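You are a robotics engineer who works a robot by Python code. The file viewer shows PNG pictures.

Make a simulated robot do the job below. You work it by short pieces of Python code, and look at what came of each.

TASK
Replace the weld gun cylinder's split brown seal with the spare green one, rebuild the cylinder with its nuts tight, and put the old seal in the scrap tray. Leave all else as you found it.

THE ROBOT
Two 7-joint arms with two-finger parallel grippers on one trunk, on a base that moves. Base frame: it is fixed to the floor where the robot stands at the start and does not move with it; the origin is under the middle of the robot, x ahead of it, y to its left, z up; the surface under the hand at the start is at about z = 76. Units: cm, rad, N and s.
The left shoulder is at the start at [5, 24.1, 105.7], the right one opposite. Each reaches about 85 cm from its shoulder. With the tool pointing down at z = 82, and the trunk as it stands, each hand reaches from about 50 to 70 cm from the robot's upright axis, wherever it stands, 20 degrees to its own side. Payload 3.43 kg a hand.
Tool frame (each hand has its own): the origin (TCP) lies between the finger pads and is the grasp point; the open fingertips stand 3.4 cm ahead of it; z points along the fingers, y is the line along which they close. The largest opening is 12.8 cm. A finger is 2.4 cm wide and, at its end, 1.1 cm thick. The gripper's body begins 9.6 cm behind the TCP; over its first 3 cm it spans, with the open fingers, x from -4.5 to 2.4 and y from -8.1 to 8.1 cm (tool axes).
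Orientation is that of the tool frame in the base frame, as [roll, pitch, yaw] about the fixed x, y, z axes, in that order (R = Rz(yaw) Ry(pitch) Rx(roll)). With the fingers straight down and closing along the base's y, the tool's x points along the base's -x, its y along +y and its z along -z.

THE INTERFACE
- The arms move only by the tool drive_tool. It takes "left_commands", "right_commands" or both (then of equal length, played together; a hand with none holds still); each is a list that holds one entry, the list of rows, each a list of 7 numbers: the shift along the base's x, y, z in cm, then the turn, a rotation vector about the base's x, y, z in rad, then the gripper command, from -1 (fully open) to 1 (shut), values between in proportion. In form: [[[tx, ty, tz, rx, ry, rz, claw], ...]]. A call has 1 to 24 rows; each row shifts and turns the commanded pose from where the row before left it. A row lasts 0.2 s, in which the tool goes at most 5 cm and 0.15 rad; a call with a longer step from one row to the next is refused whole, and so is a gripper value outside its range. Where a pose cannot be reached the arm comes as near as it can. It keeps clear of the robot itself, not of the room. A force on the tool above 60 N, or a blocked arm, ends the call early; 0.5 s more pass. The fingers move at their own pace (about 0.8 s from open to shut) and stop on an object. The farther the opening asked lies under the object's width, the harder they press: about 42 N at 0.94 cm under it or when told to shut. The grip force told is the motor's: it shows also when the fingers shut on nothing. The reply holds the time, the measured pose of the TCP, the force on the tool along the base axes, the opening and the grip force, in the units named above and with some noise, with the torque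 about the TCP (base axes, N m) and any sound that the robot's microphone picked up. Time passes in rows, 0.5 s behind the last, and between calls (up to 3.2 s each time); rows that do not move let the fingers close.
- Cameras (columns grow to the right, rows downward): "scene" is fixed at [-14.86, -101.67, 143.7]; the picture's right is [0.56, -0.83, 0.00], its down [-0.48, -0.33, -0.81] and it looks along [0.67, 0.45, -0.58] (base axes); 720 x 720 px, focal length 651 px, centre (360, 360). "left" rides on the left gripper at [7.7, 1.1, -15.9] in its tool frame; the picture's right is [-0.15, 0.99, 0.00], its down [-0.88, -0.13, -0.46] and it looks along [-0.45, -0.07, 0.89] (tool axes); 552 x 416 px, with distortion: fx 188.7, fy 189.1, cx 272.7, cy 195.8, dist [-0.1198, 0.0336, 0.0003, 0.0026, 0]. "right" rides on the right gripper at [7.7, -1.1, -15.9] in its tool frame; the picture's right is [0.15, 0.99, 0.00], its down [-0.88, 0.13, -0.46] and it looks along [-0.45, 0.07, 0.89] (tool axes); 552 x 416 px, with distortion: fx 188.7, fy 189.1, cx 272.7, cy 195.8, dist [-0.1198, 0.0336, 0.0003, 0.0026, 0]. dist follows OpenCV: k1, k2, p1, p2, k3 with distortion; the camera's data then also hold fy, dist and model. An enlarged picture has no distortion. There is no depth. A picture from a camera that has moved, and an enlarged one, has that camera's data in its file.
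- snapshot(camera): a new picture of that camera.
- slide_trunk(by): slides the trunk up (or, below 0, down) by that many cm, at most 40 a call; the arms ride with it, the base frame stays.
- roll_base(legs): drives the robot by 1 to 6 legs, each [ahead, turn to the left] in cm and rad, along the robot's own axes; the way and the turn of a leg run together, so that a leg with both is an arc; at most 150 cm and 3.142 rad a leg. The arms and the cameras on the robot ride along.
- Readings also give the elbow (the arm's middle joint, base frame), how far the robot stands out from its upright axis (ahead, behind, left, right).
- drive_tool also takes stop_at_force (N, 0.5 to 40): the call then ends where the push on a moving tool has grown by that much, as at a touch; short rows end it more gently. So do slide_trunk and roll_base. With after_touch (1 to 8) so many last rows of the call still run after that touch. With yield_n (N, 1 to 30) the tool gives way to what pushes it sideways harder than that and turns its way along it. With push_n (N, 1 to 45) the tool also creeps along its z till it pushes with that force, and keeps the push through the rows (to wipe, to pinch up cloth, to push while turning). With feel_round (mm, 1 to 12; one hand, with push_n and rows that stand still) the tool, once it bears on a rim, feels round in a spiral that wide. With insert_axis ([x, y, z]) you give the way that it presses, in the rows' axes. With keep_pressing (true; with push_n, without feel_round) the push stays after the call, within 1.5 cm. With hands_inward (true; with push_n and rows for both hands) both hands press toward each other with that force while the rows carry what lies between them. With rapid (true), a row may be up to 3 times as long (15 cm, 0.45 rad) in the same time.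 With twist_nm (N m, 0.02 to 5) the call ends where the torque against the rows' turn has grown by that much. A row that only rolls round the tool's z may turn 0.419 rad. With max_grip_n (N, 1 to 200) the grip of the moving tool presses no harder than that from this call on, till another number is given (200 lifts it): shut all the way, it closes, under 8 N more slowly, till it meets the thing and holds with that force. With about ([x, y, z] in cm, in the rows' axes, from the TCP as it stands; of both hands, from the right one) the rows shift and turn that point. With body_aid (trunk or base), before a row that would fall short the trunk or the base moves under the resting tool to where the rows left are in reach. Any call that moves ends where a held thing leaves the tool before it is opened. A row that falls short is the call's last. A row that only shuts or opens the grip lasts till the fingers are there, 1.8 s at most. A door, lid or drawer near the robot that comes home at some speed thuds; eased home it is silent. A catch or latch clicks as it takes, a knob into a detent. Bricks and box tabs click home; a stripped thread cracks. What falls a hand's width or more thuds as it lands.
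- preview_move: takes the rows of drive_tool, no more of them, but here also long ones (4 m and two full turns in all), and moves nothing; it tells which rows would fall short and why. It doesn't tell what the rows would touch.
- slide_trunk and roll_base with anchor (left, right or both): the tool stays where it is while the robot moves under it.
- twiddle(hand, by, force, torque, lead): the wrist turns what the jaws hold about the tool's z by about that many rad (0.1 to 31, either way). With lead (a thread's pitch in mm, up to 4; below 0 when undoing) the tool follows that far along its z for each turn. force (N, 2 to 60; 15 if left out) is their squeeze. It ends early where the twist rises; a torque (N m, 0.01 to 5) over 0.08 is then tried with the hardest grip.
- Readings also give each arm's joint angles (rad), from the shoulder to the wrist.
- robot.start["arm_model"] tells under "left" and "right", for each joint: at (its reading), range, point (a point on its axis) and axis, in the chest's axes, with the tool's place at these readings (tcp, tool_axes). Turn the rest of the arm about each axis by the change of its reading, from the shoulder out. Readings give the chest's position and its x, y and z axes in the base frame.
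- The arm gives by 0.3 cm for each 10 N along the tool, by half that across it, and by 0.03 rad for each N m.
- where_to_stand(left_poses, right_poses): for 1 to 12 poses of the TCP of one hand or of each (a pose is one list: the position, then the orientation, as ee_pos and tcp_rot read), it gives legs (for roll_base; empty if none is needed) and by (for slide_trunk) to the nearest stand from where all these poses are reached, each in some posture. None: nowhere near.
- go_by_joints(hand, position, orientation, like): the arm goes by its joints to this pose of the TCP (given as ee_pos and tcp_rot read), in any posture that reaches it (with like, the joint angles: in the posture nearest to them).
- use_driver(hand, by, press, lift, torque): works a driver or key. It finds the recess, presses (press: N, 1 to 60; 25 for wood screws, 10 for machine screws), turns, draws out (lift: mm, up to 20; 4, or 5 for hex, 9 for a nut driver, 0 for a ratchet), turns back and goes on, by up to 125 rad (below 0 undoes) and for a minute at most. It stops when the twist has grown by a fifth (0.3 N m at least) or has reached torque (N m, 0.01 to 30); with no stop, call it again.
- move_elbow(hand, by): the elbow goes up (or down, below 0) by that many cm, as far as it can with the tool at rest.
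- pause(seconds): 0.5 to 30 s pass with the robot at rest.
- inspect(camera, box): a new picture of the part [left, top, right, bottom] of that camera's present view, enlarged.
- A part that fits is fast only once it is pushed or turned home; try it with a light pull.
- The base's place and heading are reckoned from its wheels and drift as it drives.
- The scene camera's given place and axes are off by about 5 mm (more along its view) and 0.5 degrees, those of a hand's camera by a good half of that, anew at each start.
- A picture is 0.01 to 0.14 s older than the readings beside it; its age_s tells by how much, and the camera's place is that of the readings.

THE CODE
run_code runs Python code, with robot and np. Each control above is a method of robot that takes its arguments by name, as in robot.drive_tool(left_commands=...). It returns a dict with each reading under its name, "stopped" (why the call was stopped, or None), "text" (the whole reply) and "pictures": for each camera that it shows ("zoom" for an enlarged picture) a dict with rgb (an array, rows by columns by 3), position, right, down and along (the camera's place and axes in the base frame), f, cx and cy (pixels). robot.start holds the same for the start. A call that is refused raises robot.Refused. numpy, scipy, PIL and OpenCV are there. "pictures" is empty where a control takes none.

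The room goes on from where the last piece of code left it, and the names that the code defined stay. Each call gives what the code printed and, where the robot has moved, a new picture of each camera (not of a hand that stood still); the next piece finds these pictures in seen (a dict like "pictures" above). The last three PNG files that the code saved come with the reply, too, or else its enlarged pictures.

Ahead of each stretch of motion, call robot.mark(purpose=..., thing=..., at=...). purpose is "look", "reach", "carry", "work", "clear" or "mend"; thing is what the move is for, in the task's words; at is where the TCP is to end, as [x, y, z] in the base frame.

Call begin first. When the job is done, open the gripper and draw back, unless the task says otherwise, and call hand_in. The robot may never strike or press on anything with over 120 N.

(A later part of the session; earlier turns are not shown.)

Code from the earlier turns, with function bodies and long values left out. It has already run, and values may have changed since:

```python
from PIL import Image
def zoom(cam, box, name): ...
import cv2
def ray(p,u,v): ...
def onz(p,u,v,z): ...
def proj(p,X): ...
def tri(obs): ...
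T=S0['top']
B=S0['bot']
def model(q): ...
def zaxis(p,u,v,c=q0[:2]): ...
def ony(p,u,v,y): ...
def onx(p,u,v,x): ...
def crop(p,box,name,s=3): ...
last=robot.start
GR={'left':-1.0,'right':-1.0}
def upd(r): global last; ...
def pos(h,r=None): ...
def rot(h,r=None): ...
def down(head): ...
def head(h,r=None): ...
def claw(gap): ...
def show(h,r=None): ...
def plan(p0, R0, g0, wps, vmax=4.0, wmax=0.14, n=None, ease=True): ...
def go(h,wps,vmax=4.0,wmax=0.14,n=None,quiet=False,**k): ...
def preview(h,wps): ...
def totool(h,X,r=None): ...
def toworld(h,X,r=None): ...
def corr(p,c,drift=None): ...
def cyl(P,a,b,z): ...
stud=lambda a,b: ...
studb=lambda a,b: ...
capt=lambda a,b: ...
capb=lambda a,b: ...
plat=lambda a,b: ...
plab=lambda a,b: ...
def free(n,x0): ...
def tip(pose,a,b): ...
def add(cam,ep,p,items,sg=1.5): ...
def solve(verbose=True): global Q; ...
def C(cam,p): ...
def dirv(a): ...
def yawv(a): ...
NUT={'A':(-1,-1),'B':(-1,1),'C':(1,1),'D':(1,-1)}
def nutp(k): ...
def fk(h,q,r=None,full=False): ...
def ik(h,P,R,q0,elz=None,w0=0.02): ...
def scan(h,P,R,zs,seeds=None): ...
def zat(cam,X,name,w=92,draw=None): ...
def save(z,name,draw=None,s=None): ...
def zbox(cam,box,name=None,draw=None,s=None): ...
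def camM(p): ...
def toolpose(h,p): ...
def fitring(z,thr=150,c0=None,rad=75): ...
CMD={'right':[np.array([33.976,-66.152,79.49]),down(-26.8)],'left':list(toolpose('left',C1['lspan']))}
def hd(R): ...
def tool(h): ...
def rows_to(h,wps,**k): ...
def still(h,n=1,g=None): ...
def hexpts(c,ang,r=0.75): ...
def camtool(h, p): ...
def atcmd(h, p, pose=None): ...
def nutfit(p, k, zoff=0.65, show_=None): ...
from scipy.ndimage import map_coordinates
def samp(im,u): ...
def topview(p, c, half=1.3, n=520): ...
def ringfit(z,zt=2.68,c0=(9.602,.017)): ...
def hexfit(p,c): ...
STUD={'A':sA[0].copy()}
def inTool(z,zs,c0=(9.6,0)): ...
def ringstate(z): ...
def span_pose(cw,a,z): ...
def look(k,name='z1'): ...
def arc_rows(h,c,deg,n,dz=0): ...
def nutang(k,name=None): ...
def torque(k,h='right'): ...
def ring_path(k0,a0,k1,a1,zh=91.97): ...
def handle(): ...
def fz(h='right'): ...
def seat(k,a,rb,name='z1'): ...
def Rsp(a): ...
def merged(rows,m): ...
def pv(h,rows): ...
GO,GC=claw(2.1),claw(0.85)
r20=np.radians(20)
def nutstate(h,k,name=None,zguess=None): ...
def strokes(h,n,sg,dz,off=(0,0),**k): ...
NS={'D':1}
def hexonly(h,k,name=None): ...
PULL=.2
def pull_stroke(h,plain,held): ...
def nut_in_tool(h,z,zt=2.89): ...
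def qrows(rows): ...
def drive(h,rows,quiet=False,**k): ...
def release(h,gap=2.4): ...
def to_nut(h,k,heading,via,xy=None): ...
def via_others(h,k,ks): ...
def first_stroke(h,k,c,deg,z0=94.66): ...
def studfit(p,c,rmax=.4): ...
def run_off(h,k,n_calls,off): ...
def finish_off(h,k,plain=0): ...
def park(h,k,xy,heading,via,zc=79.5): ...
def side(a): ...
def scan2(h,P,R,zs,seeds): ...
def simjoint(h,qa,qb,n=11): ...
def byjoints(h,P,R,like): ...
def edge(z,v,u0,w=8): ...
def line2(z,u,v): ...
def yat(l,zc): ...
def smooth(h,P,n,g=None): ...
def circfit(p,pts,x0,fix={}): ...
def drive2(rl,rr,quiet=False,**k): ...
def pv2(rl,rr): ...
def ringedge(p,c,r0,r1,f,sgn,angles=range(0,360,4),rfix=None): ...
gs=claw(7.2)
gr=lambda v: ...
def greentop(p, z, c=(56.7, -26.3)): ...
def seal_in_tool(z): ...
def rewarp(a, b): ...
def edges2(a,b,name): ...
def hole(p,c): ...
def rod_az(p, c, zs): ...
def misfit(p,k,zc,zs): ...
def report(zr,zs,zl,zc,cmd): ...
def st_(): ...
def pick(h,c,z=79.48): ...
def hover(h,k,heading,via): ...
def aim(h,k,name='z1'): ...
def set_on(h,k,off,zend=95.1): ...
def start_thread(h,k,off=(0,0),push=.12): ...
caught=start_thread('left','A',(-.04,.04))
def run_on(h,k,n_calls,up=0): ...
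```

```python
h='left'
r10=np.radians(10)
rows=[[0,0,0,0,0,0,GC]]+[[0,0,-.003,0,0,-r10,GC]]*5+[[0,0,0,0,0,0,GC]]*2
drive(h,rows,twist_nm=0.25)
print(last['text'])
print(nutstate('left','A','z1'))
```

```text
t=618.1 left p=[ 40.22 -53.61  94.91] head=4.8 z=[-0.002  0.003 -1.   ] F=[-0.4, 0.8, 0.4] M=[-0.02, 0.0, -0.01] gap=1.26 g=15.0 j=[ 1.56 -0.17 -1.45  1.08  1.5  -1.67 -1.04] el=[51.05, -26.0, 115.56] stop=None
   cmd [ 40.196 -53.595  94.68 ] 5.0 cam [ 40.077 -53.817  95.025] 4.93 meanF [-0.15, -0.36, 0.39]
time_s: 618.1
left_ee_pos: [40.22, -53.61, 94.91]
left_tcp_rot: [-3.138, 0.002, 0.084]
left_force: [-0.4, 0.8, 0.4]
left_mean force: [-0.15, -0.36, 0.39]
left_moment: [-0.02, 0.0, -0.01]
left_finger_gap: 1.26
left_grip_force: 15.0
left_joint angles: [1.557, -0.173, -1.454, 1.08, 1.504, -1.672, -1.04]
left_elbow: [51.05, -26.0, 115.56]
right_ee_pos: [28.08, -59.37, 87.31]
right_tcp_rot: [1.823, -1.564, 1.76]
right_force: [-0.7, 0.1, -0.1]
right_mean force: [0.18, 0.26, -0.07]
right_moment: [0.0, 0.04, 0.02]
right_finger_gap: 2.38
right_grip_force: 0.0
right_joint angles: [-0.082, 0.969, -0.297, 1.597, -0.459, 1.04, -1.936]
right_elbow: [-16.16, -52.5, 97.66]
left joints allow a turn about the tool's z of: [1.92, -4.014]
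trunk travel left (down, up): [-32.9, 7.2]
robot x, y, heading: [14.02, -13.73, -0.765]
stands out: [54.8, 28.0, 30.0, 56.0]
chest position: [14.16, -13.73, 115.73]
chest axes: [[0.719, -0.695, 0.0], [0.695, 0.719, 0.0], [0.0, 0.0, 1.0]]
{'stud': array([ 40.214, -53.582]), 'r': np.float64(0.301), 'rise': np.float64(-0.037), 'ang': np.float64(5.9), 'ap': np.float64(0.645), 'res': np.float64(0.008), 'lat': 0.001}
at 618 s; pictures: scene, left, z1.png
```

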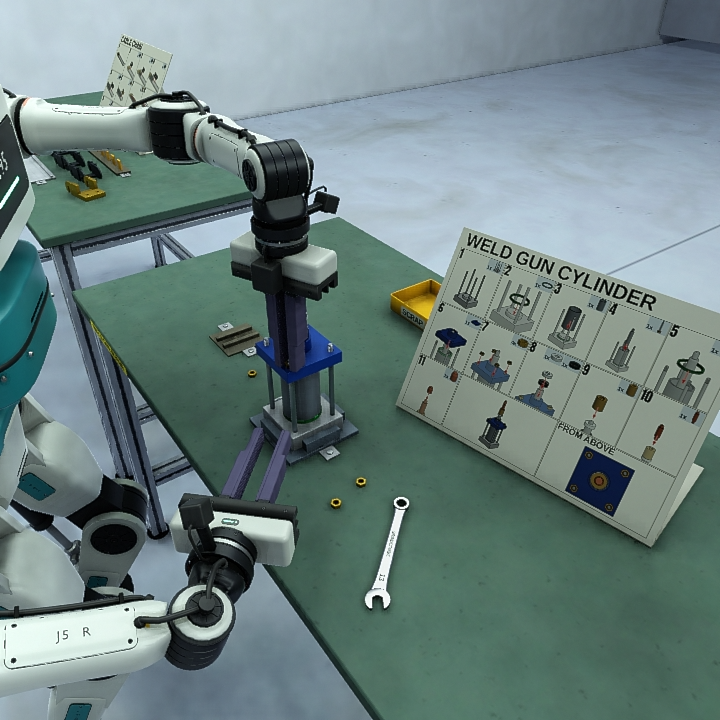

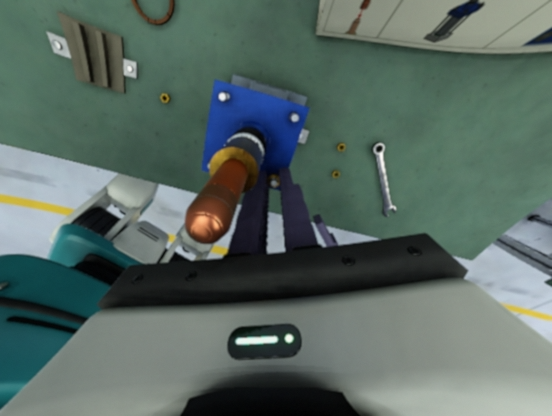

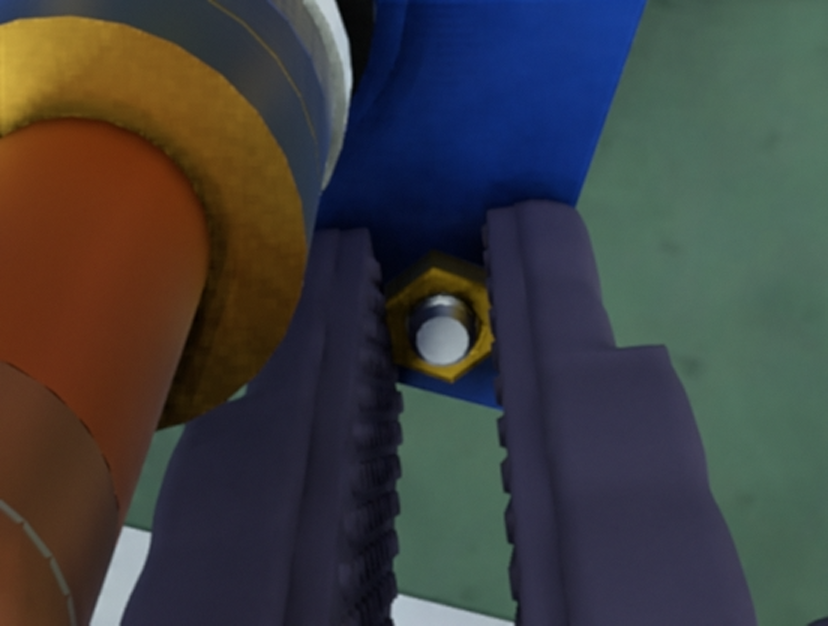

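```python
drive(h,[[0,0,-.003,0,0,-r10,GC]]+[[0,0,0,0,0,0,GC]]*2,twist_nm=0.2)
if not last['stopped'] and abs(last['left_moment'][2])<.1:
    NS['A']+=1
    drive(h,[[0,0,0,0,0,0,GO]]+[[0,0,0,0,0,r20,GO]]*3+[[0,0,0,0,0,0,GC]],quiet=True)
    drive(h,[[0,0,-.003,0,0,-r10,GC]]*6+[[0,0,0,0,0,0,GC]]*2,twist_nm=0.2)
print(nutstate('left','A','z1'))
```

```text
t=618.8 left p=[ 40.22 -53.62  94.9 ] head=-5.3 z=[-0.001  0.003 -1.   ] F=[1.5, 0.3, 0.3] M=[-0.06, 0.04, -0.01] gap=1.26 g=14.5 j=[ 1.56 -0.17 -1.45  1.08  1.5  -1.67 -1.22] el=[51.27, -26.13, 115.2] stop=None
   cmd [ 40.196 -53.595  94.68 ] -5.03 cam [ 40.159 -53.798  94.881] -5.27 meanF [0.24, 0.01, -0.13]
t=622.7 left p=[ 40.11 -53.55  94.85] head=-5.3 z=[-0.001  0.004 -1.   ] F=[-0.9, -0.6, 3.0] M=[-0.02, 0.0, 0.04] gap=1.26 g=14.9 j=[ 1.55 -0.17 -1.45  1.08  1.49 -1.68 -1.21] el=[51.32, -26.18, 115.65] stop=None
   cmd [ 40.196 -53.595  94.66 ] -5.03 cam [ 40.129 -53.794  94.917] -5.06 meanF [-0.83, -0.49, 2.28]
{'stud': array([ 40.277, -53.594]), 'r': np.float64(0.301), 'rise': np.float64(-0.072), 'ang': np.float64(55.2), 'ap': np.float64(0.636), 'res': np.float64(0.009), 'lat': 0.003}
at 623 s; pictures: scene, left, z1.png
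```

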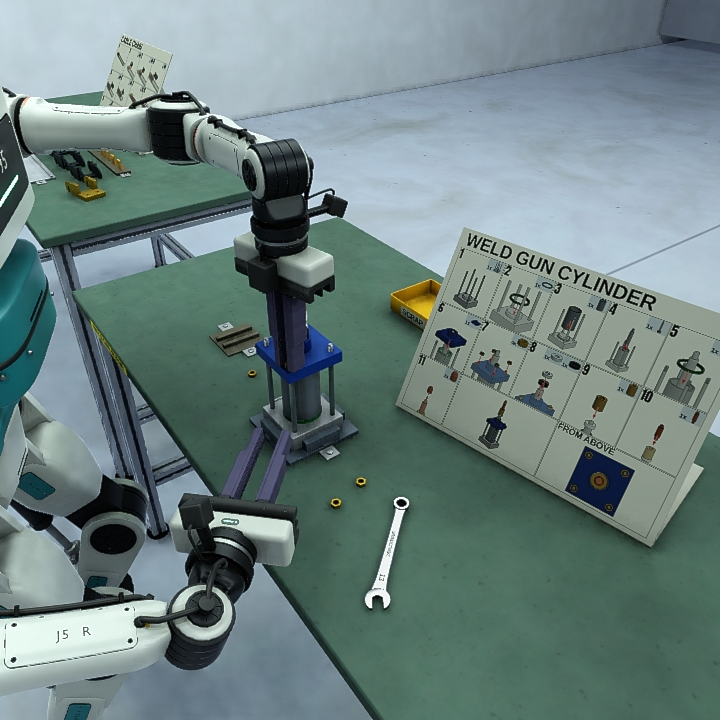

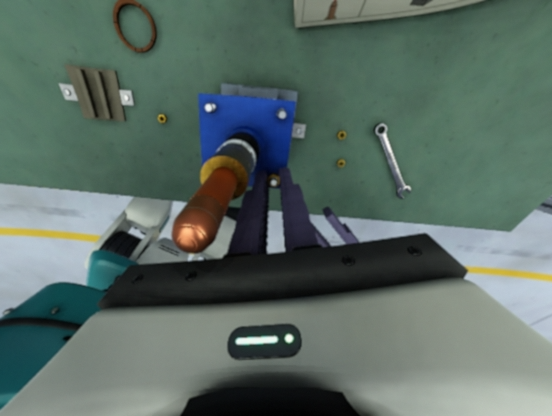

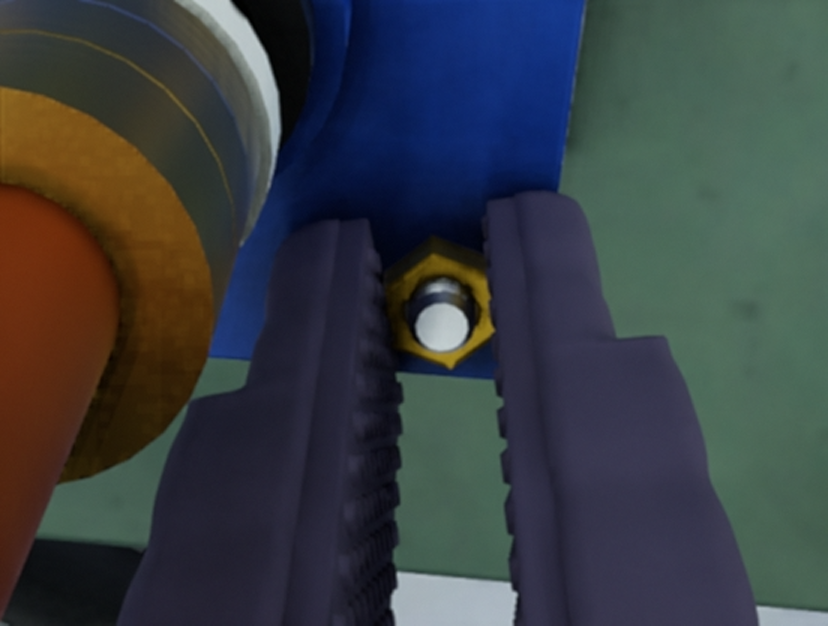

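```python
NS['A']+=1
drive(h,[[0,0,0,0,0,0,GO]]+[[0,0,0,0,0,r20,GO]]*3,quiet=True)
print(nutstate('left','A','z1'),nutstate('left','A'),pos('left'))
z=zat('scene',nutp('A'),'z2',w=60)
```

```text
{'stud': array([ 40.143, -53.551]), 'r': np.float64(0.3), 'rise': np.float64(-0.052), 'ang': np.float64(55.1), 'ap': np.float64(0.652), 'res': np.float64(0.003), 'lat': 0.005} {'stud': array([ 40.142, -53.551]), 'r': np.float64(0.301), 'rise': np.float64(-0.052), 'ang': np.float64(55.2), 'ap': np.float64(0.651), 'res': np.float64(0.003), 'lat': 0.006} [ 40.06 -53.63  94.75]
at 624 s; pictures: scene, right, left, z1.png, z2.png
```

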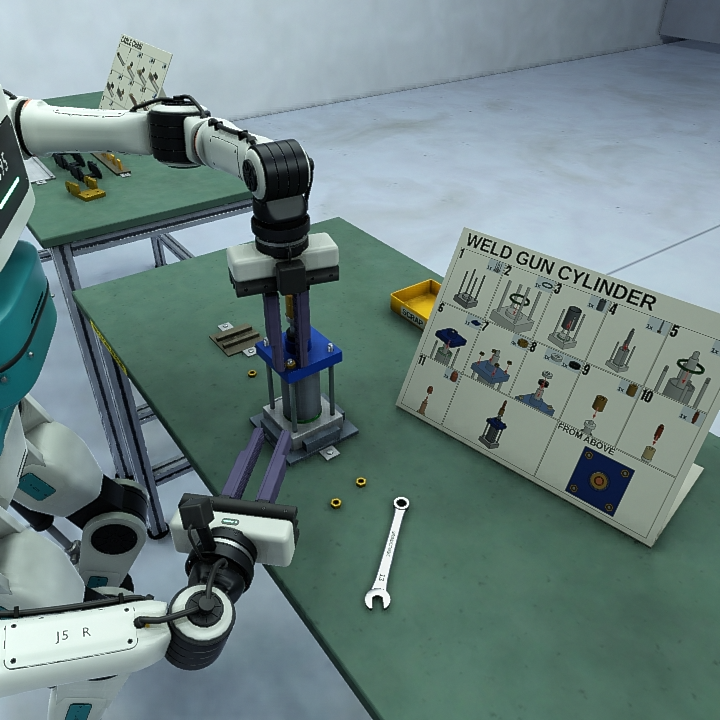

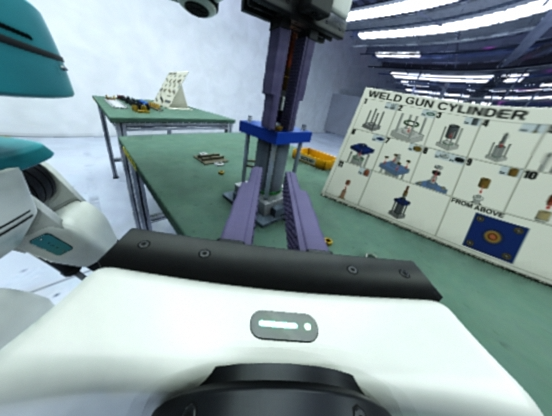

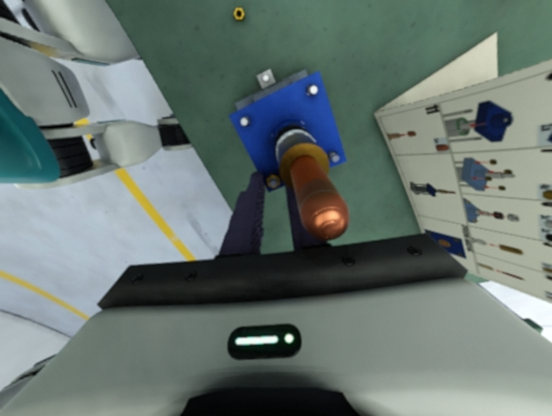

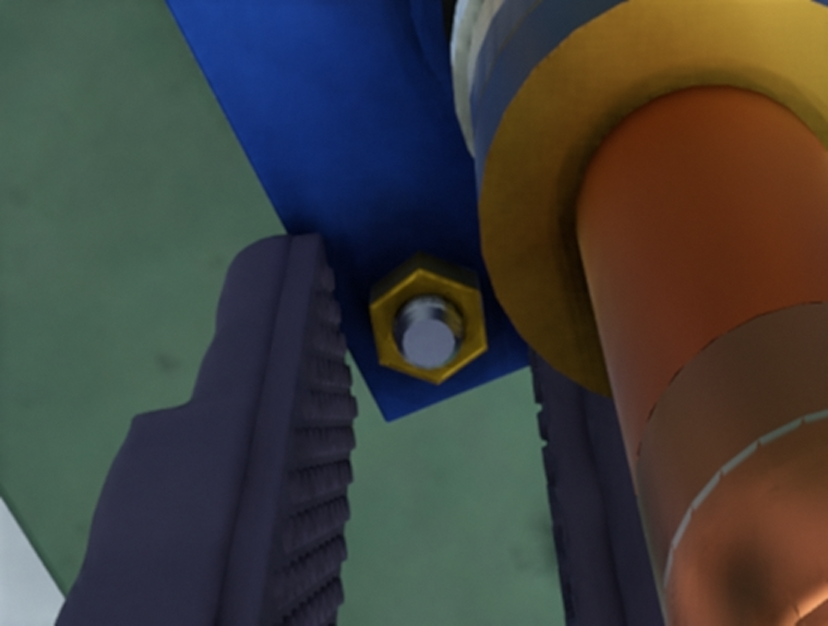

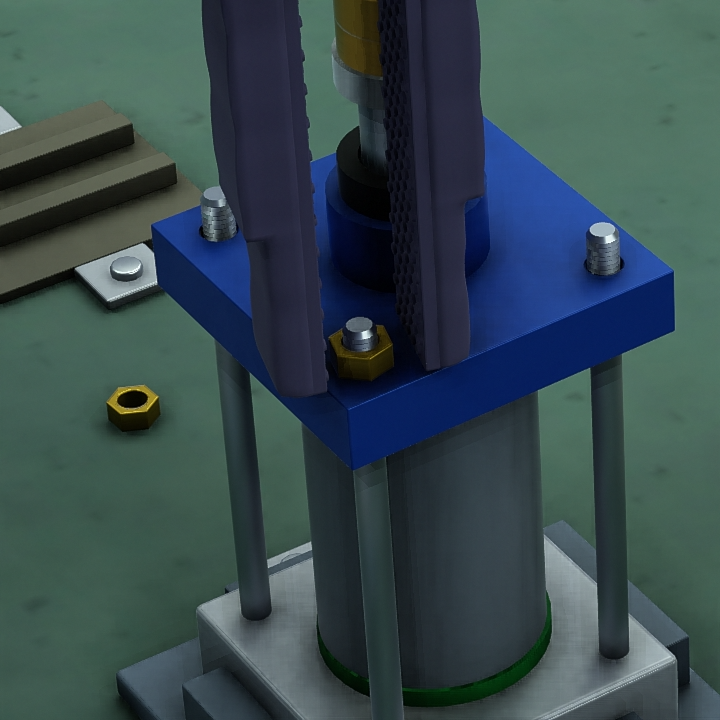

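```python
zz=zbox('scene',[235,245,365,375])
print(T.get('cam'),T['rgb'].shape,T['f'],zz['f'],T['cx'],zz['cx'])
u=proj(C('scene',zz),nutp('A')+[0,0,.5])[0];print(u)
def cropz(im,u,w=60,s=6):
    x,y=int(u[0]),int(u[1]);M=np.array([[s,0,-(x-w)*s],[0,s,-(y-w)*s]],float);return cv2.warpAffine(im,M,(2*w*s,2*w*s),flags=cv2.INTER_CUBIC)
a=cropz(zz['rgb'],u,50,6);b=cropz(rewarp(zz,T),u,50,6)
Image.fromarray(np.hstack([a,b])).save('z1.png')
```

```text
None (720, 720, 3) 3603.5 3603.5 692.3 692.3
[306.767 655.788]
at 624 s; pictures: z1.png
```

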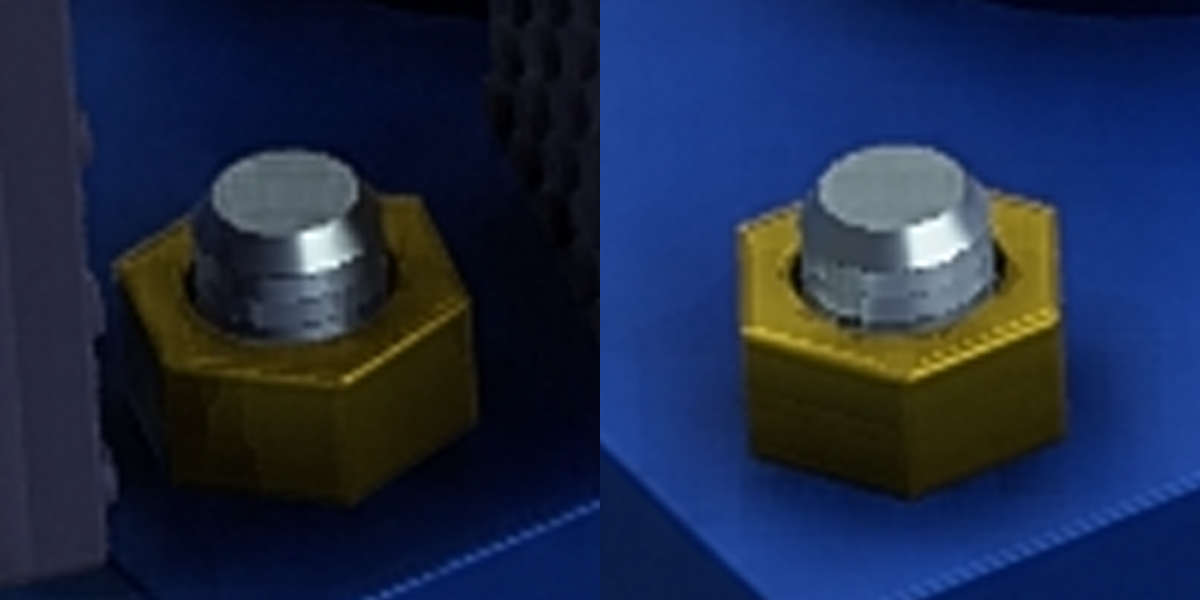

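```python
drive(h,[[0,0,0,0,0,0,GC]],quiet=True)
drive(h,[[0,0,0,0,0,-r10,GC]]*6+[[0,0,0,0,0,0,GC]]*2,twist_nm=0.2)
print(hexonly('left','A','z1'))
```

```text
t=627.2 left p=[ 40.05 -53.65  94.72] head=-5.1 z=[ 0.002  0.005 -1.   ] F=[-0.3, -0.8, -0.6] M=[-0.05, 0.01, 0.06] gap=1.25 g=15.2 j=[ 1.55 -0.18 -1.44  1.08  1.48 -1.68 -1.22] el=[51.13, -25.79, 115.5] stop=None
   cmd [ 40.196 -53.595  94.66 ] -5.03 cam [ 40.261 -53.749  94.736] -4.98 meanF [0.34, -0.55, 0.48]
[ 40.197 -53.592   0.639  56.837   0.008]
at 627 s; pictures: scene, left, z1.png
```

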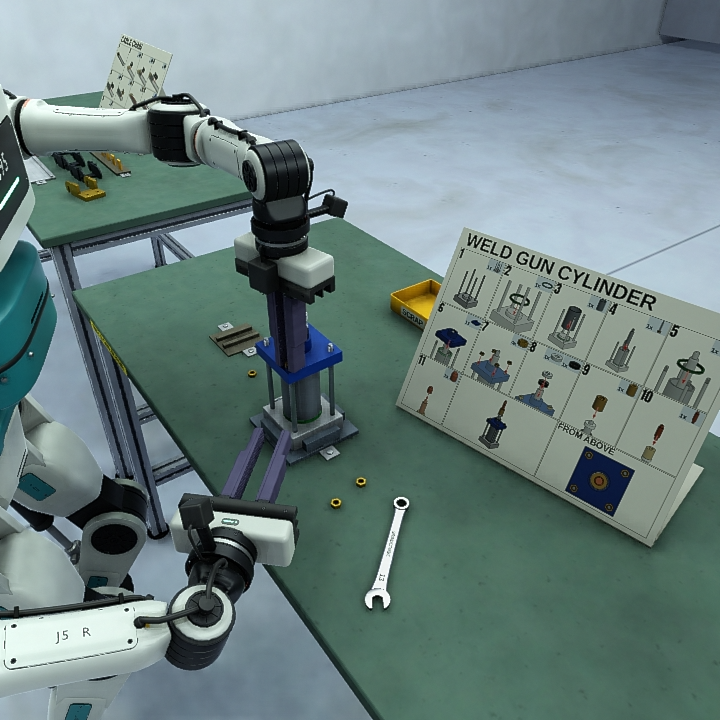

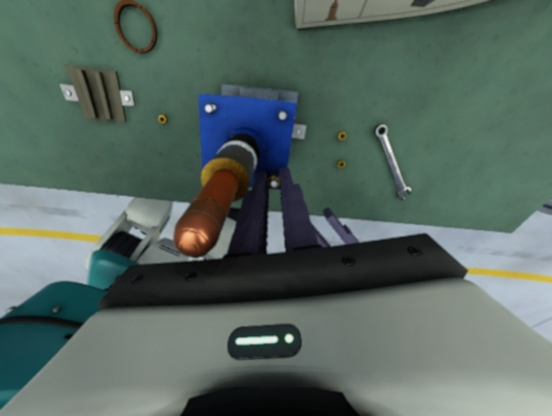

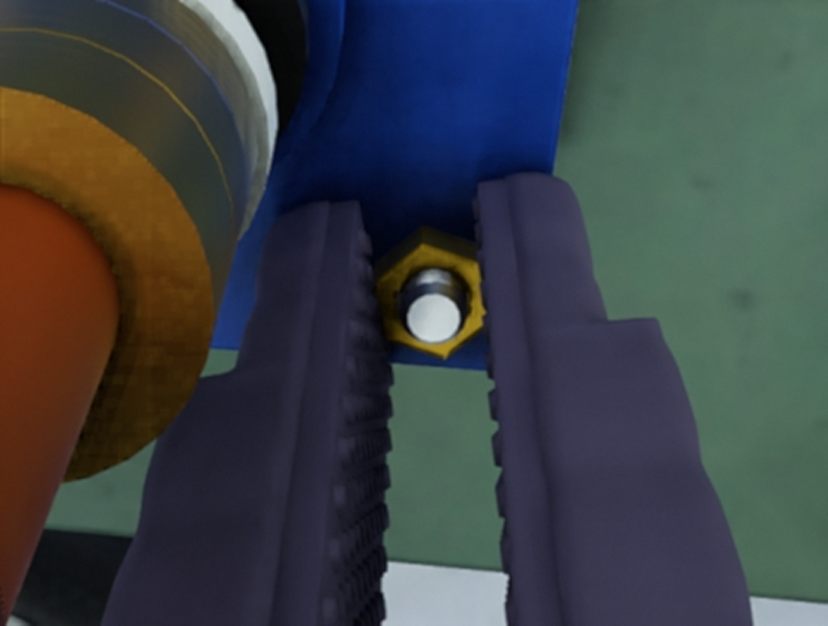

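```python
zz=zbox('scene',[235,245,365,375]);edges2(zz,T,'z1')
z2=zbox('scene',[240,350,365,475]);edges2(z2,B,'z2')
zr=zbox('right',[230,90,320,158],'z3')
```

```text
at 627 s; pictures: z1.png, z2.png, z3.png
```

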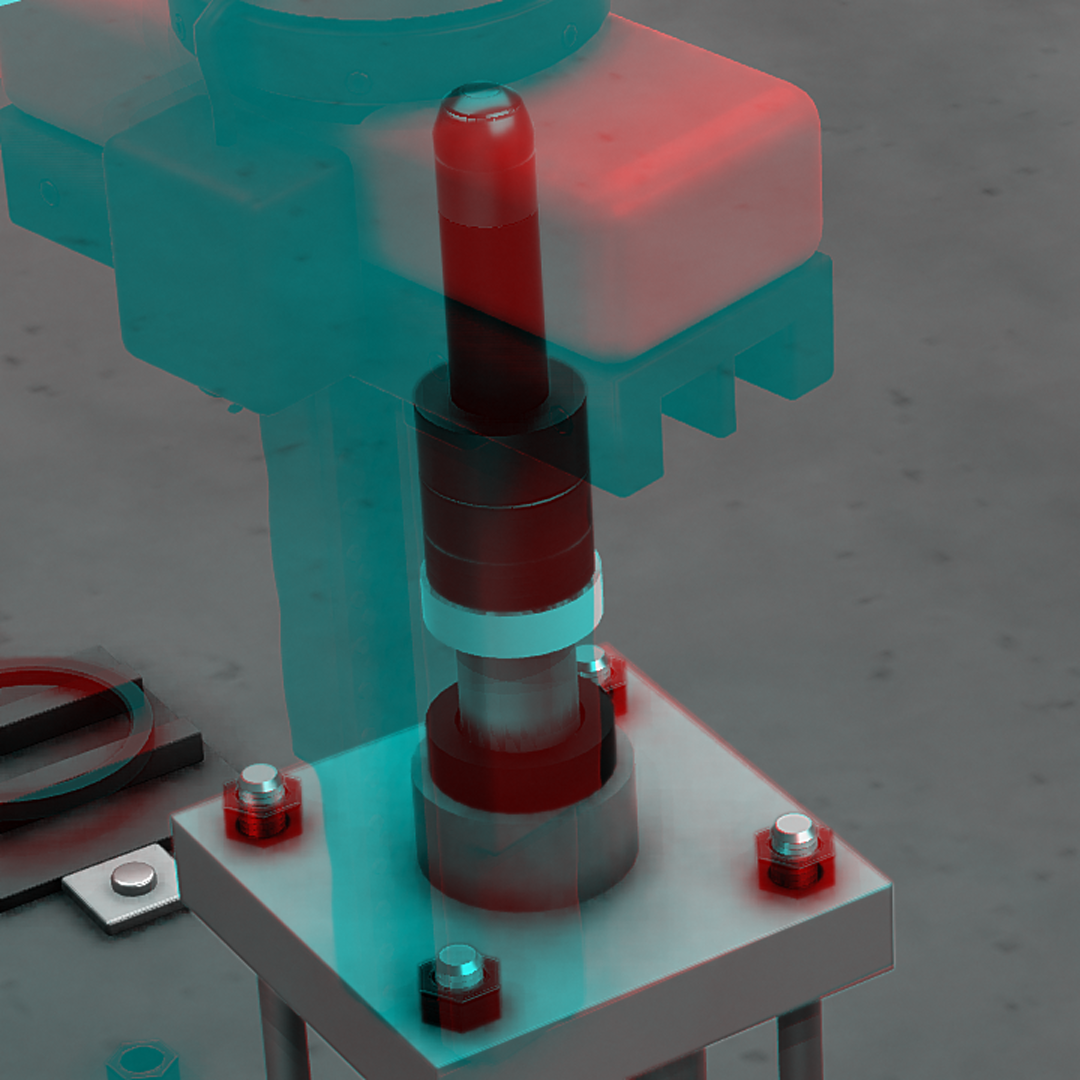

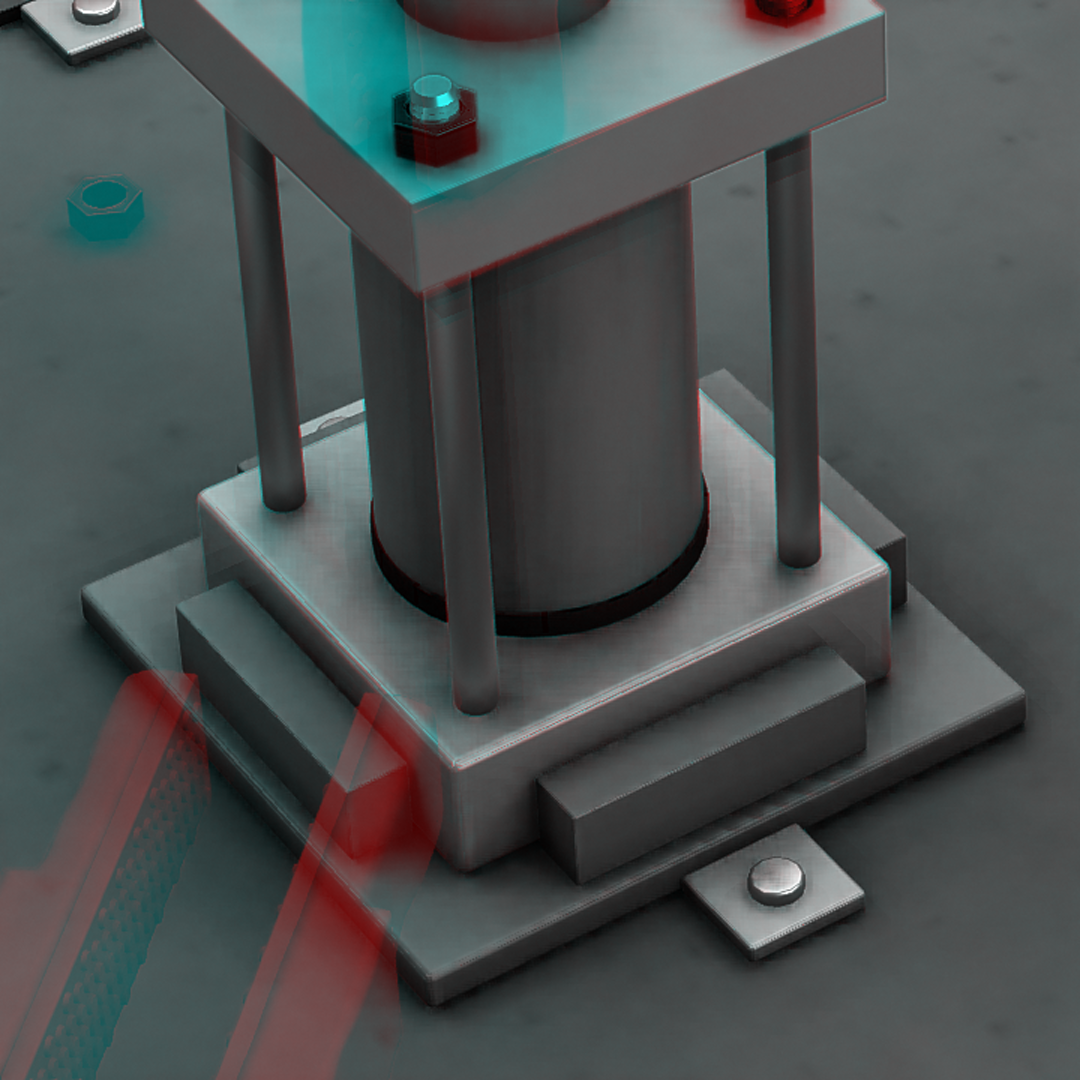

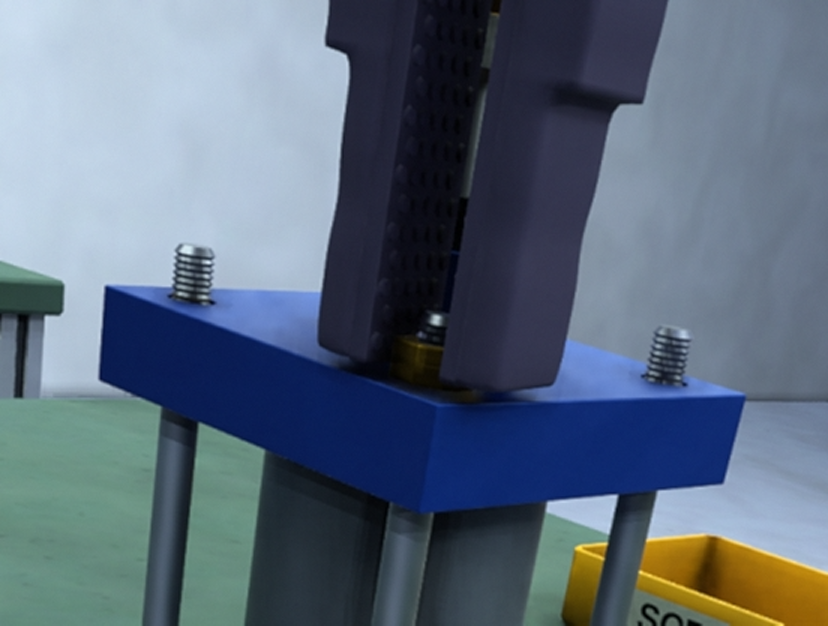

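```python
def edgepos(z,P0,P1,n=25,w=7):
    # signed offset (px, along picture normal, + = down) of the blue edge from the projected line
    im=z['rgb'].astype(float);bl=(im[...,2]-im[...,1])/(im.sum(2)+30);pc=C('scene',dict(z));u=proj(pc,np.linspace(P0,P1,n));d=u[-1]-u[0];d/=np.linalg.norm(d);nn=np.array([-d[1],d[0]]);nn*=np.sign(nn[1])
    t=np.arange(-w,w,.1);V=np.mean([map_coordinates(bl,[(p+t[:,None]*nn)[:,1],(p+t[:,None]*nn)[:,0]],order=1) for p in u],0)
    m=(V[:10].mean()+V[-10:].mean())/2;i=np.argmin(np.abs(V-m));return t[i]
print(NUT)
def corner(k,z): return cyl(Q,NUT[k][0]*Q['hc'],NUT[k][1]*Q['hc'],z)
def tilt():
    zz=zbox('scene',[235,245,365,375]);z2=zbox('scene',[240,350,365,475]);zb=Q['zc']-Q['tc']
    a,b,c,d=[corner(k,Q['zc']) for k in'ABCD'];a2,b2,d2=[corner(k,zb) for k in'ABD']
    L=lambda p,q,f0,f1:(p+(q-p)*f0,p+(q-p)*f1)
    out={}
    for nm,seg,x,y in(('far edge near C',L(c,d,.15,.4),zz,T),('far edge near D',L(c,d,.7,.95),zz,T),('AD low near A',L(a2,d2,.15,.4),z2,B),('AD low near D',L(a2,d2,.65,.97),z2,B),('AB low near A',L(a2,b2,.05,.3),z2,B),('AB low near B',L(a2,b2,.6,.9),z2,B)):
        out[nm]=round((edgepos(x,*seg)-edgepos(y,*seg))/x['f']*88*10,2)
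    return out
print(tilt())
robot.mark(purpose='mend',thing='back nut A off until the cap lies level',at=[40.2,-53.6,94.7])
drive(h,[[0,0,.007,0,0,r20,GC]]*3+[[0,0,0,0,0,0,GO]]+[[0,0,0,0,0,-r20,GO]]*3,quiet=True)
print(tilt(),hexonly('left','A'))
```

```text
{'A': (-1, -1), 'B': (-1, 1), 'C': (1, 1), 'D': (1, -1)}
{'far edge near C': np.float64(-0.85), 'far edge near D': np.float64(-0.46), 'AD low near A': np.float64(0.63), 'AD low near D': np.float64(-0.35), 'AB low near A': np.float64(0.26), 'AB low near B': np.float64(-0.02)}
{'far edge near C': np.float64(-0.73), 'far edge near D': np.float64(-0.2), 'AD low near A': np.float64(0.19), 'AD low near D': np.float64(-0.21), 'AB low near A': np.float64(0.4), 'AB low near B': np.float64(-0.14)} [ 40.202 -53.648   0.643  53.967   0.004]
at 629 s; pictures: scene, left, 846_zoom.png, 847_zoom.png, 849_zoom.png
```

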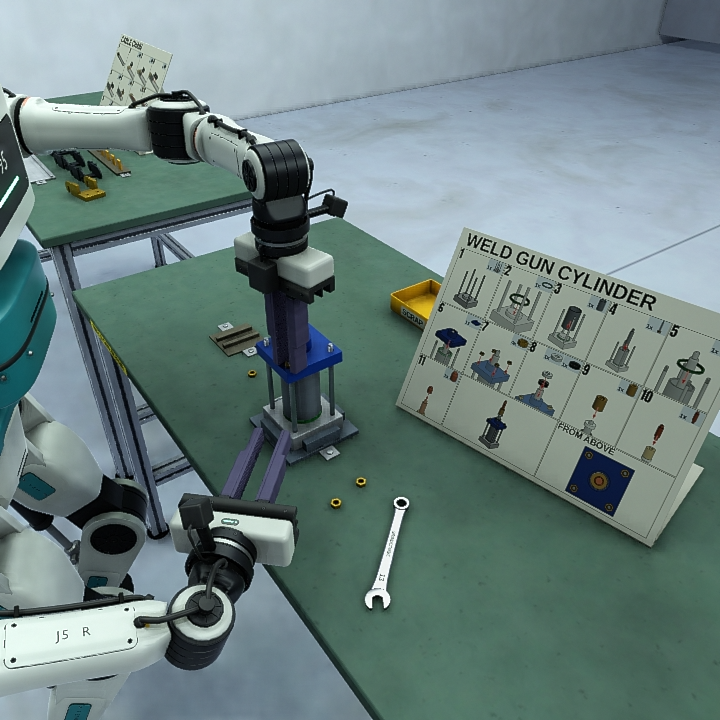

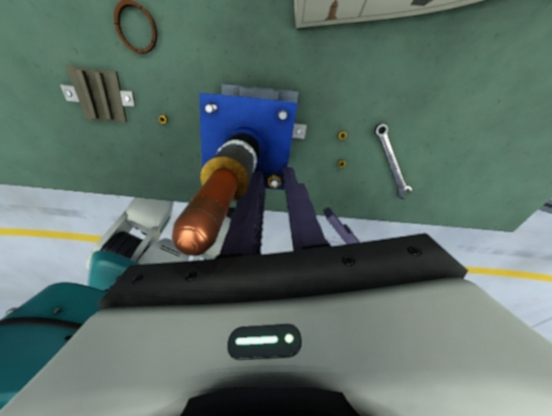

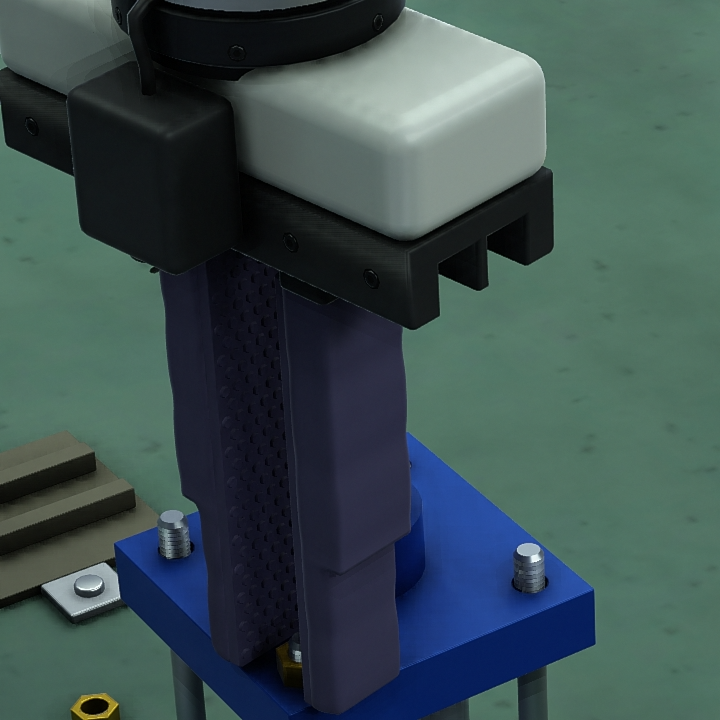

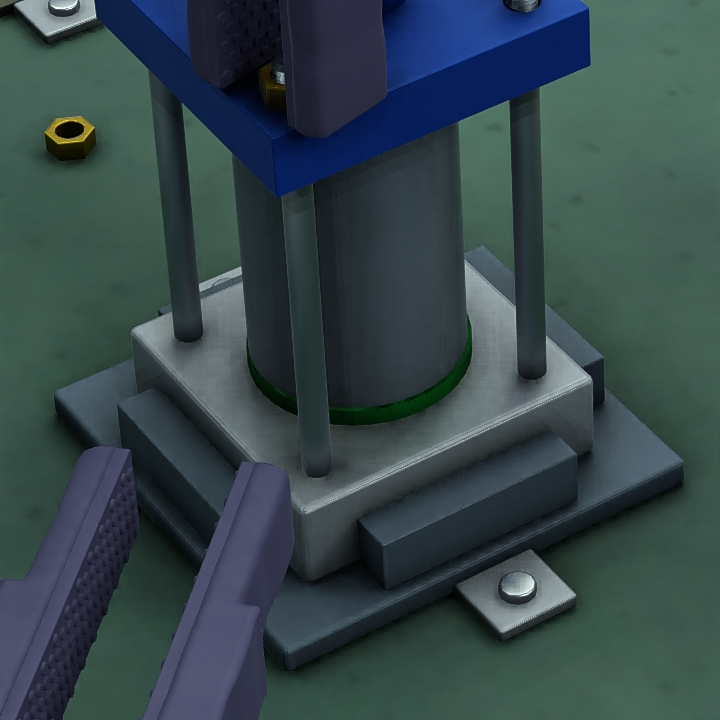

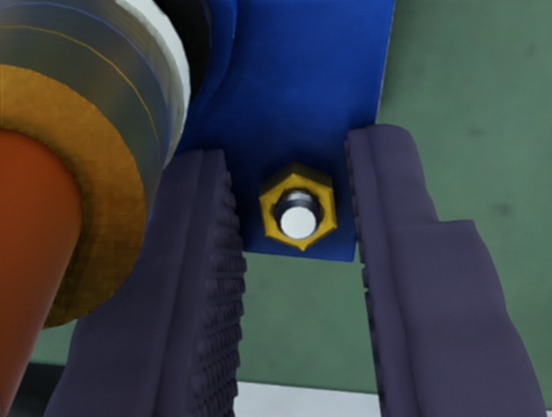

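```python
drive(h,[[0,0,0,0,0,0,GC]]+[[0,0,.007,0,0,r20,GC]]*3+[[0,0,0,0,0,0,GO]],quiet=True);NS['A']=30
print(tilt(),nutstate('left','A'))
zz=zbox('scene',[235,245,365,375]);edges2(zz,T,'z1')
z2=zbox('scene',[240,350,365,475]);edges2(z2,B,'z2')
u=proj(C('scene',zz),nutp('A')+[0,0,.5])[0]
Image.fromarray(np.hstack([cropz(zz['rgb'],u,50,6),cropz(rewarp(zz,T),u,50,6)])).save('z3.png')
```

```text
{'far edge near C': np.float64(-0.2), 'far edge near D': np.float64(0.17), 'AD low near A': np.float64(-0.16), 'AD low near D': np.float64(-0.07), 'AB low near A': np.float64(0.31), 'AB low near B': np.float64(-0.07)} {'stud': array([ 40.132, -53.598]), 'r': np.float64(0.303), 'rise': np.float64(-0.034), 'ang': np.float64(54.2), 'ap': np.float64(0.654), 'res': np.float64(0.003), 'lat': 0.008}
at 631 s; pictures: scene, left, z1.png, z2.png, z3.png
```

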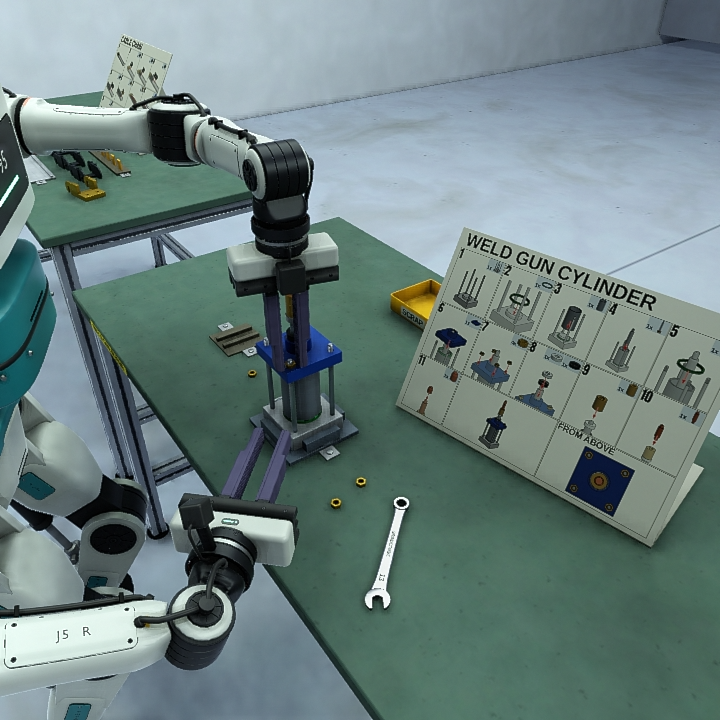

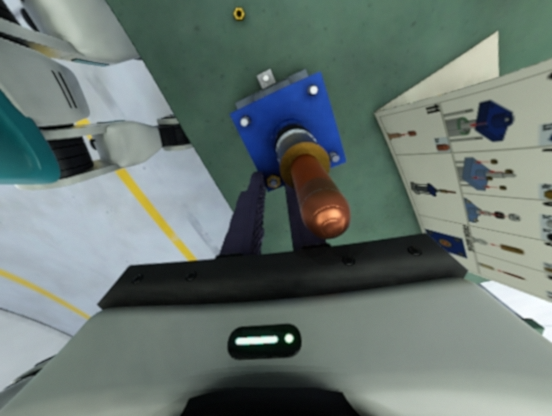

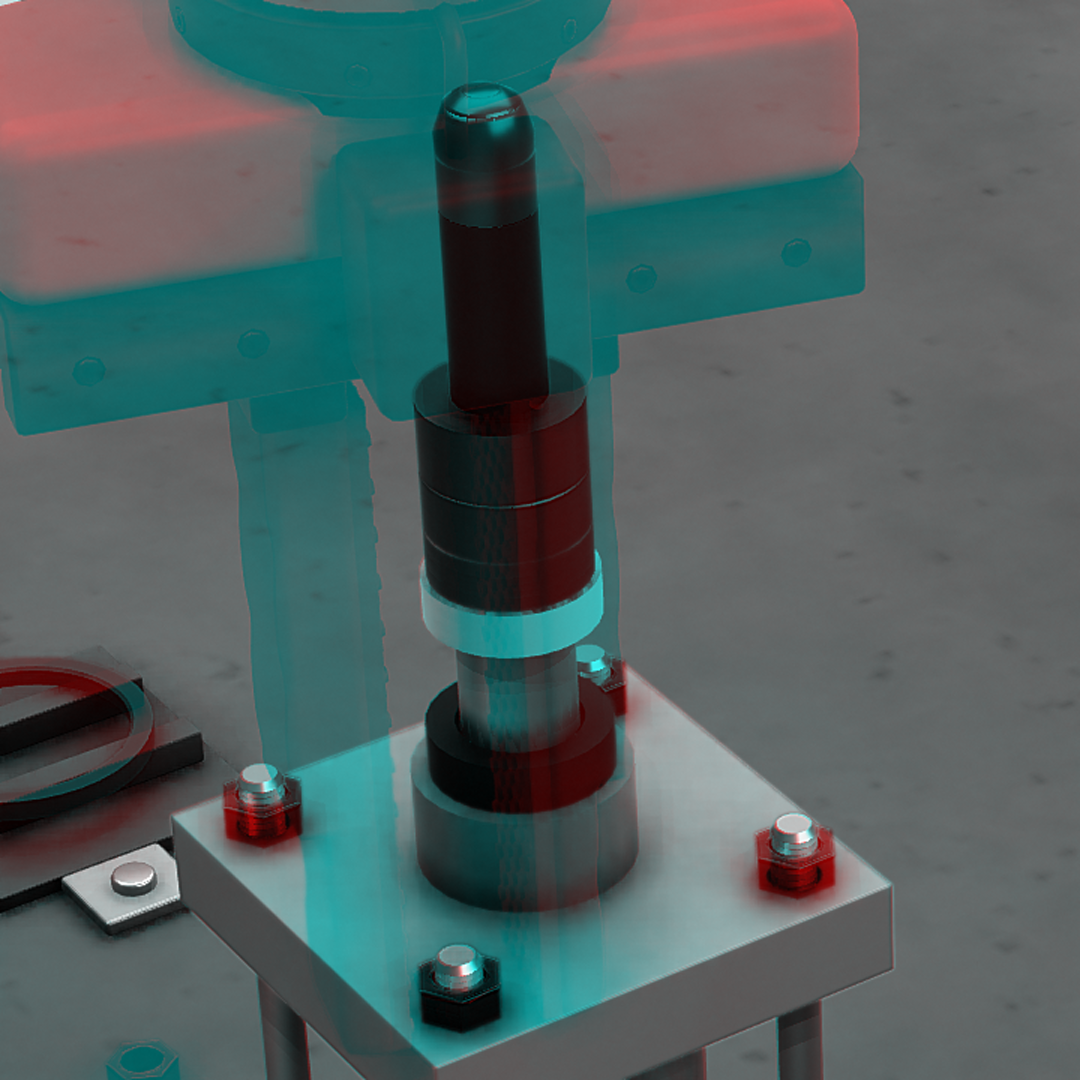

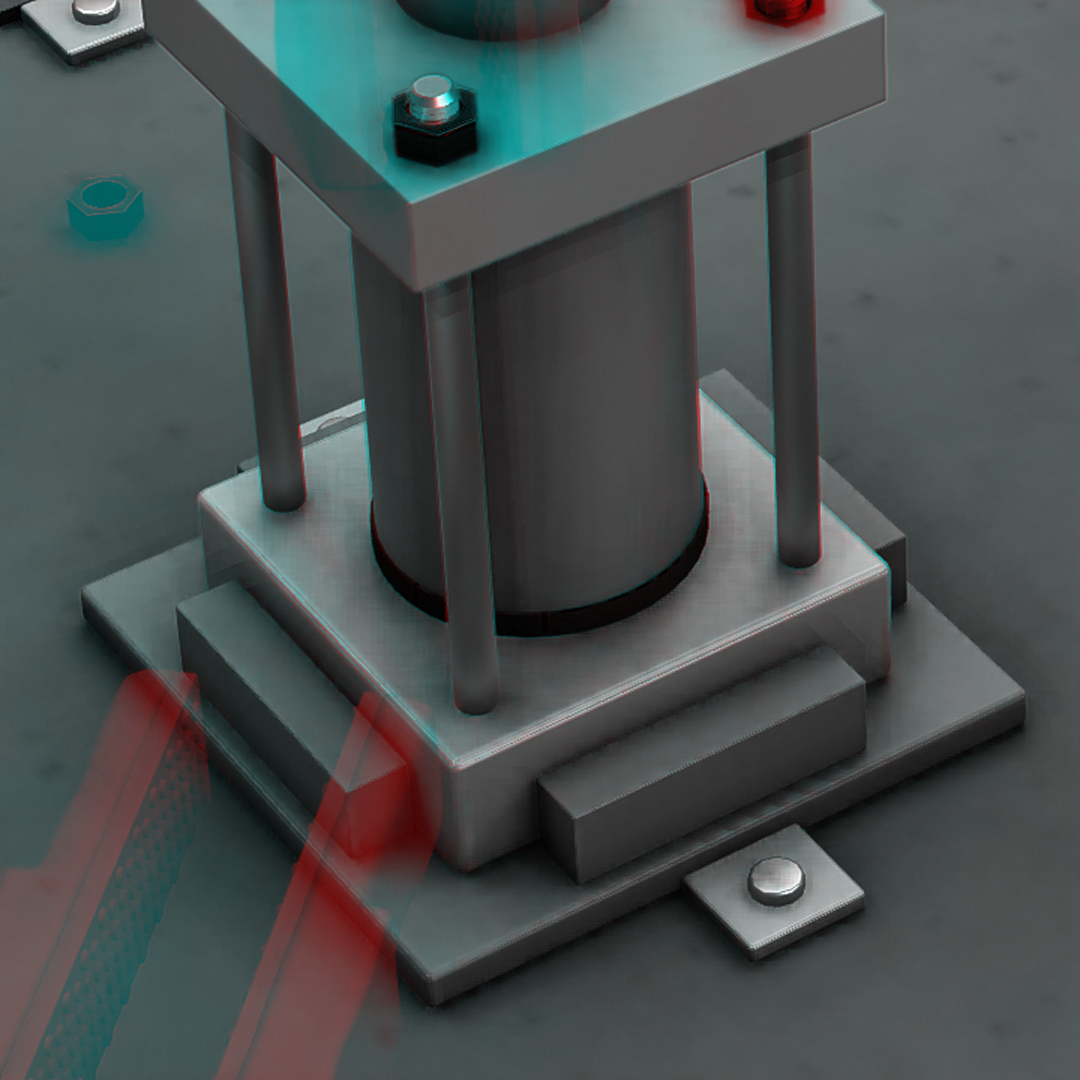

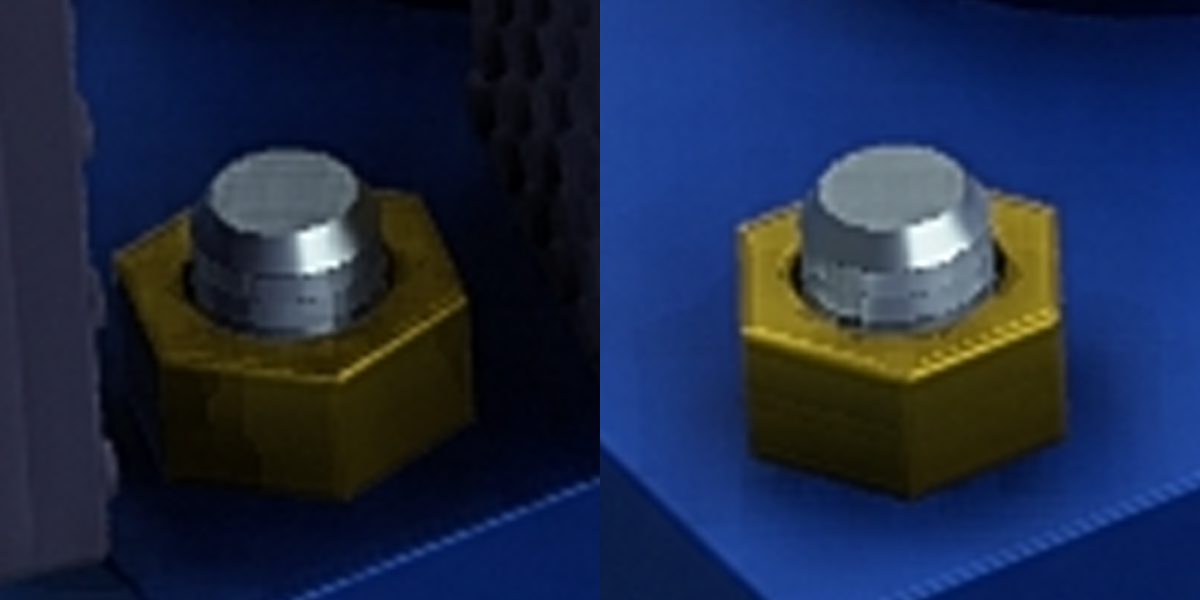

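```python
robot.mark(purpose='clear',thing='nut A',at=[59,-21,100])
P0=CMD['left'][0]
rows=rows_to('left',[([P0[0],P0[1],97.6],None,None),([37.8,-51.5,99],down(60),None),([38.5,-43,100],down(80),None),([59,-21,100],down(160),gs)],vmax=3.8)
print(len(rows),rows[:4])
if pv('left',rows): drive('left',rows)
```

```text
16 [[0.0, 0.0, 1.7916766759531413, 0.0, 0.0, 0.0, 0.672], [-1.705200650432893, 1.4908836285641769, 2.105281779841235, 0.00012464524085302497, 0.0001100077149082207, 0.06259504287321226, 0.672], [-0.49979443474504137, 2.9194893129713577, 0.6759600994311654, 4.8327369631874154e-05, 4.6922487049363984e-05, 0.12044800648787646, 0.672], [0.26474316196963343, 3.214738395345549, 0.37820451709947633, -1.1857743322057239e-20, -1.667495007137882e-20, 0.13201828138602123, 0.672]]
every row is in reach
t=635.4 left p=[ 58.99 -21.11 100.25] head=160.1 z=[-0.001 -0.003 -1.   ] F=[-0.1, 0.4, -0.1] M=[-0.01, -0.01, -0.02] gap=7.48 g=0.0 j=[ 1.6   1.07 -1.34  2.12  1.73 -1.78  1.49] el=[64.74, 7.49, 117.07] stop=None
   cmd [ 58.996 -21.005 100.   ] 159.98 cam [ 58.917 -21.048 100.25 ] 160.05 meanF None
at 635 s; pictures: scene, left
```

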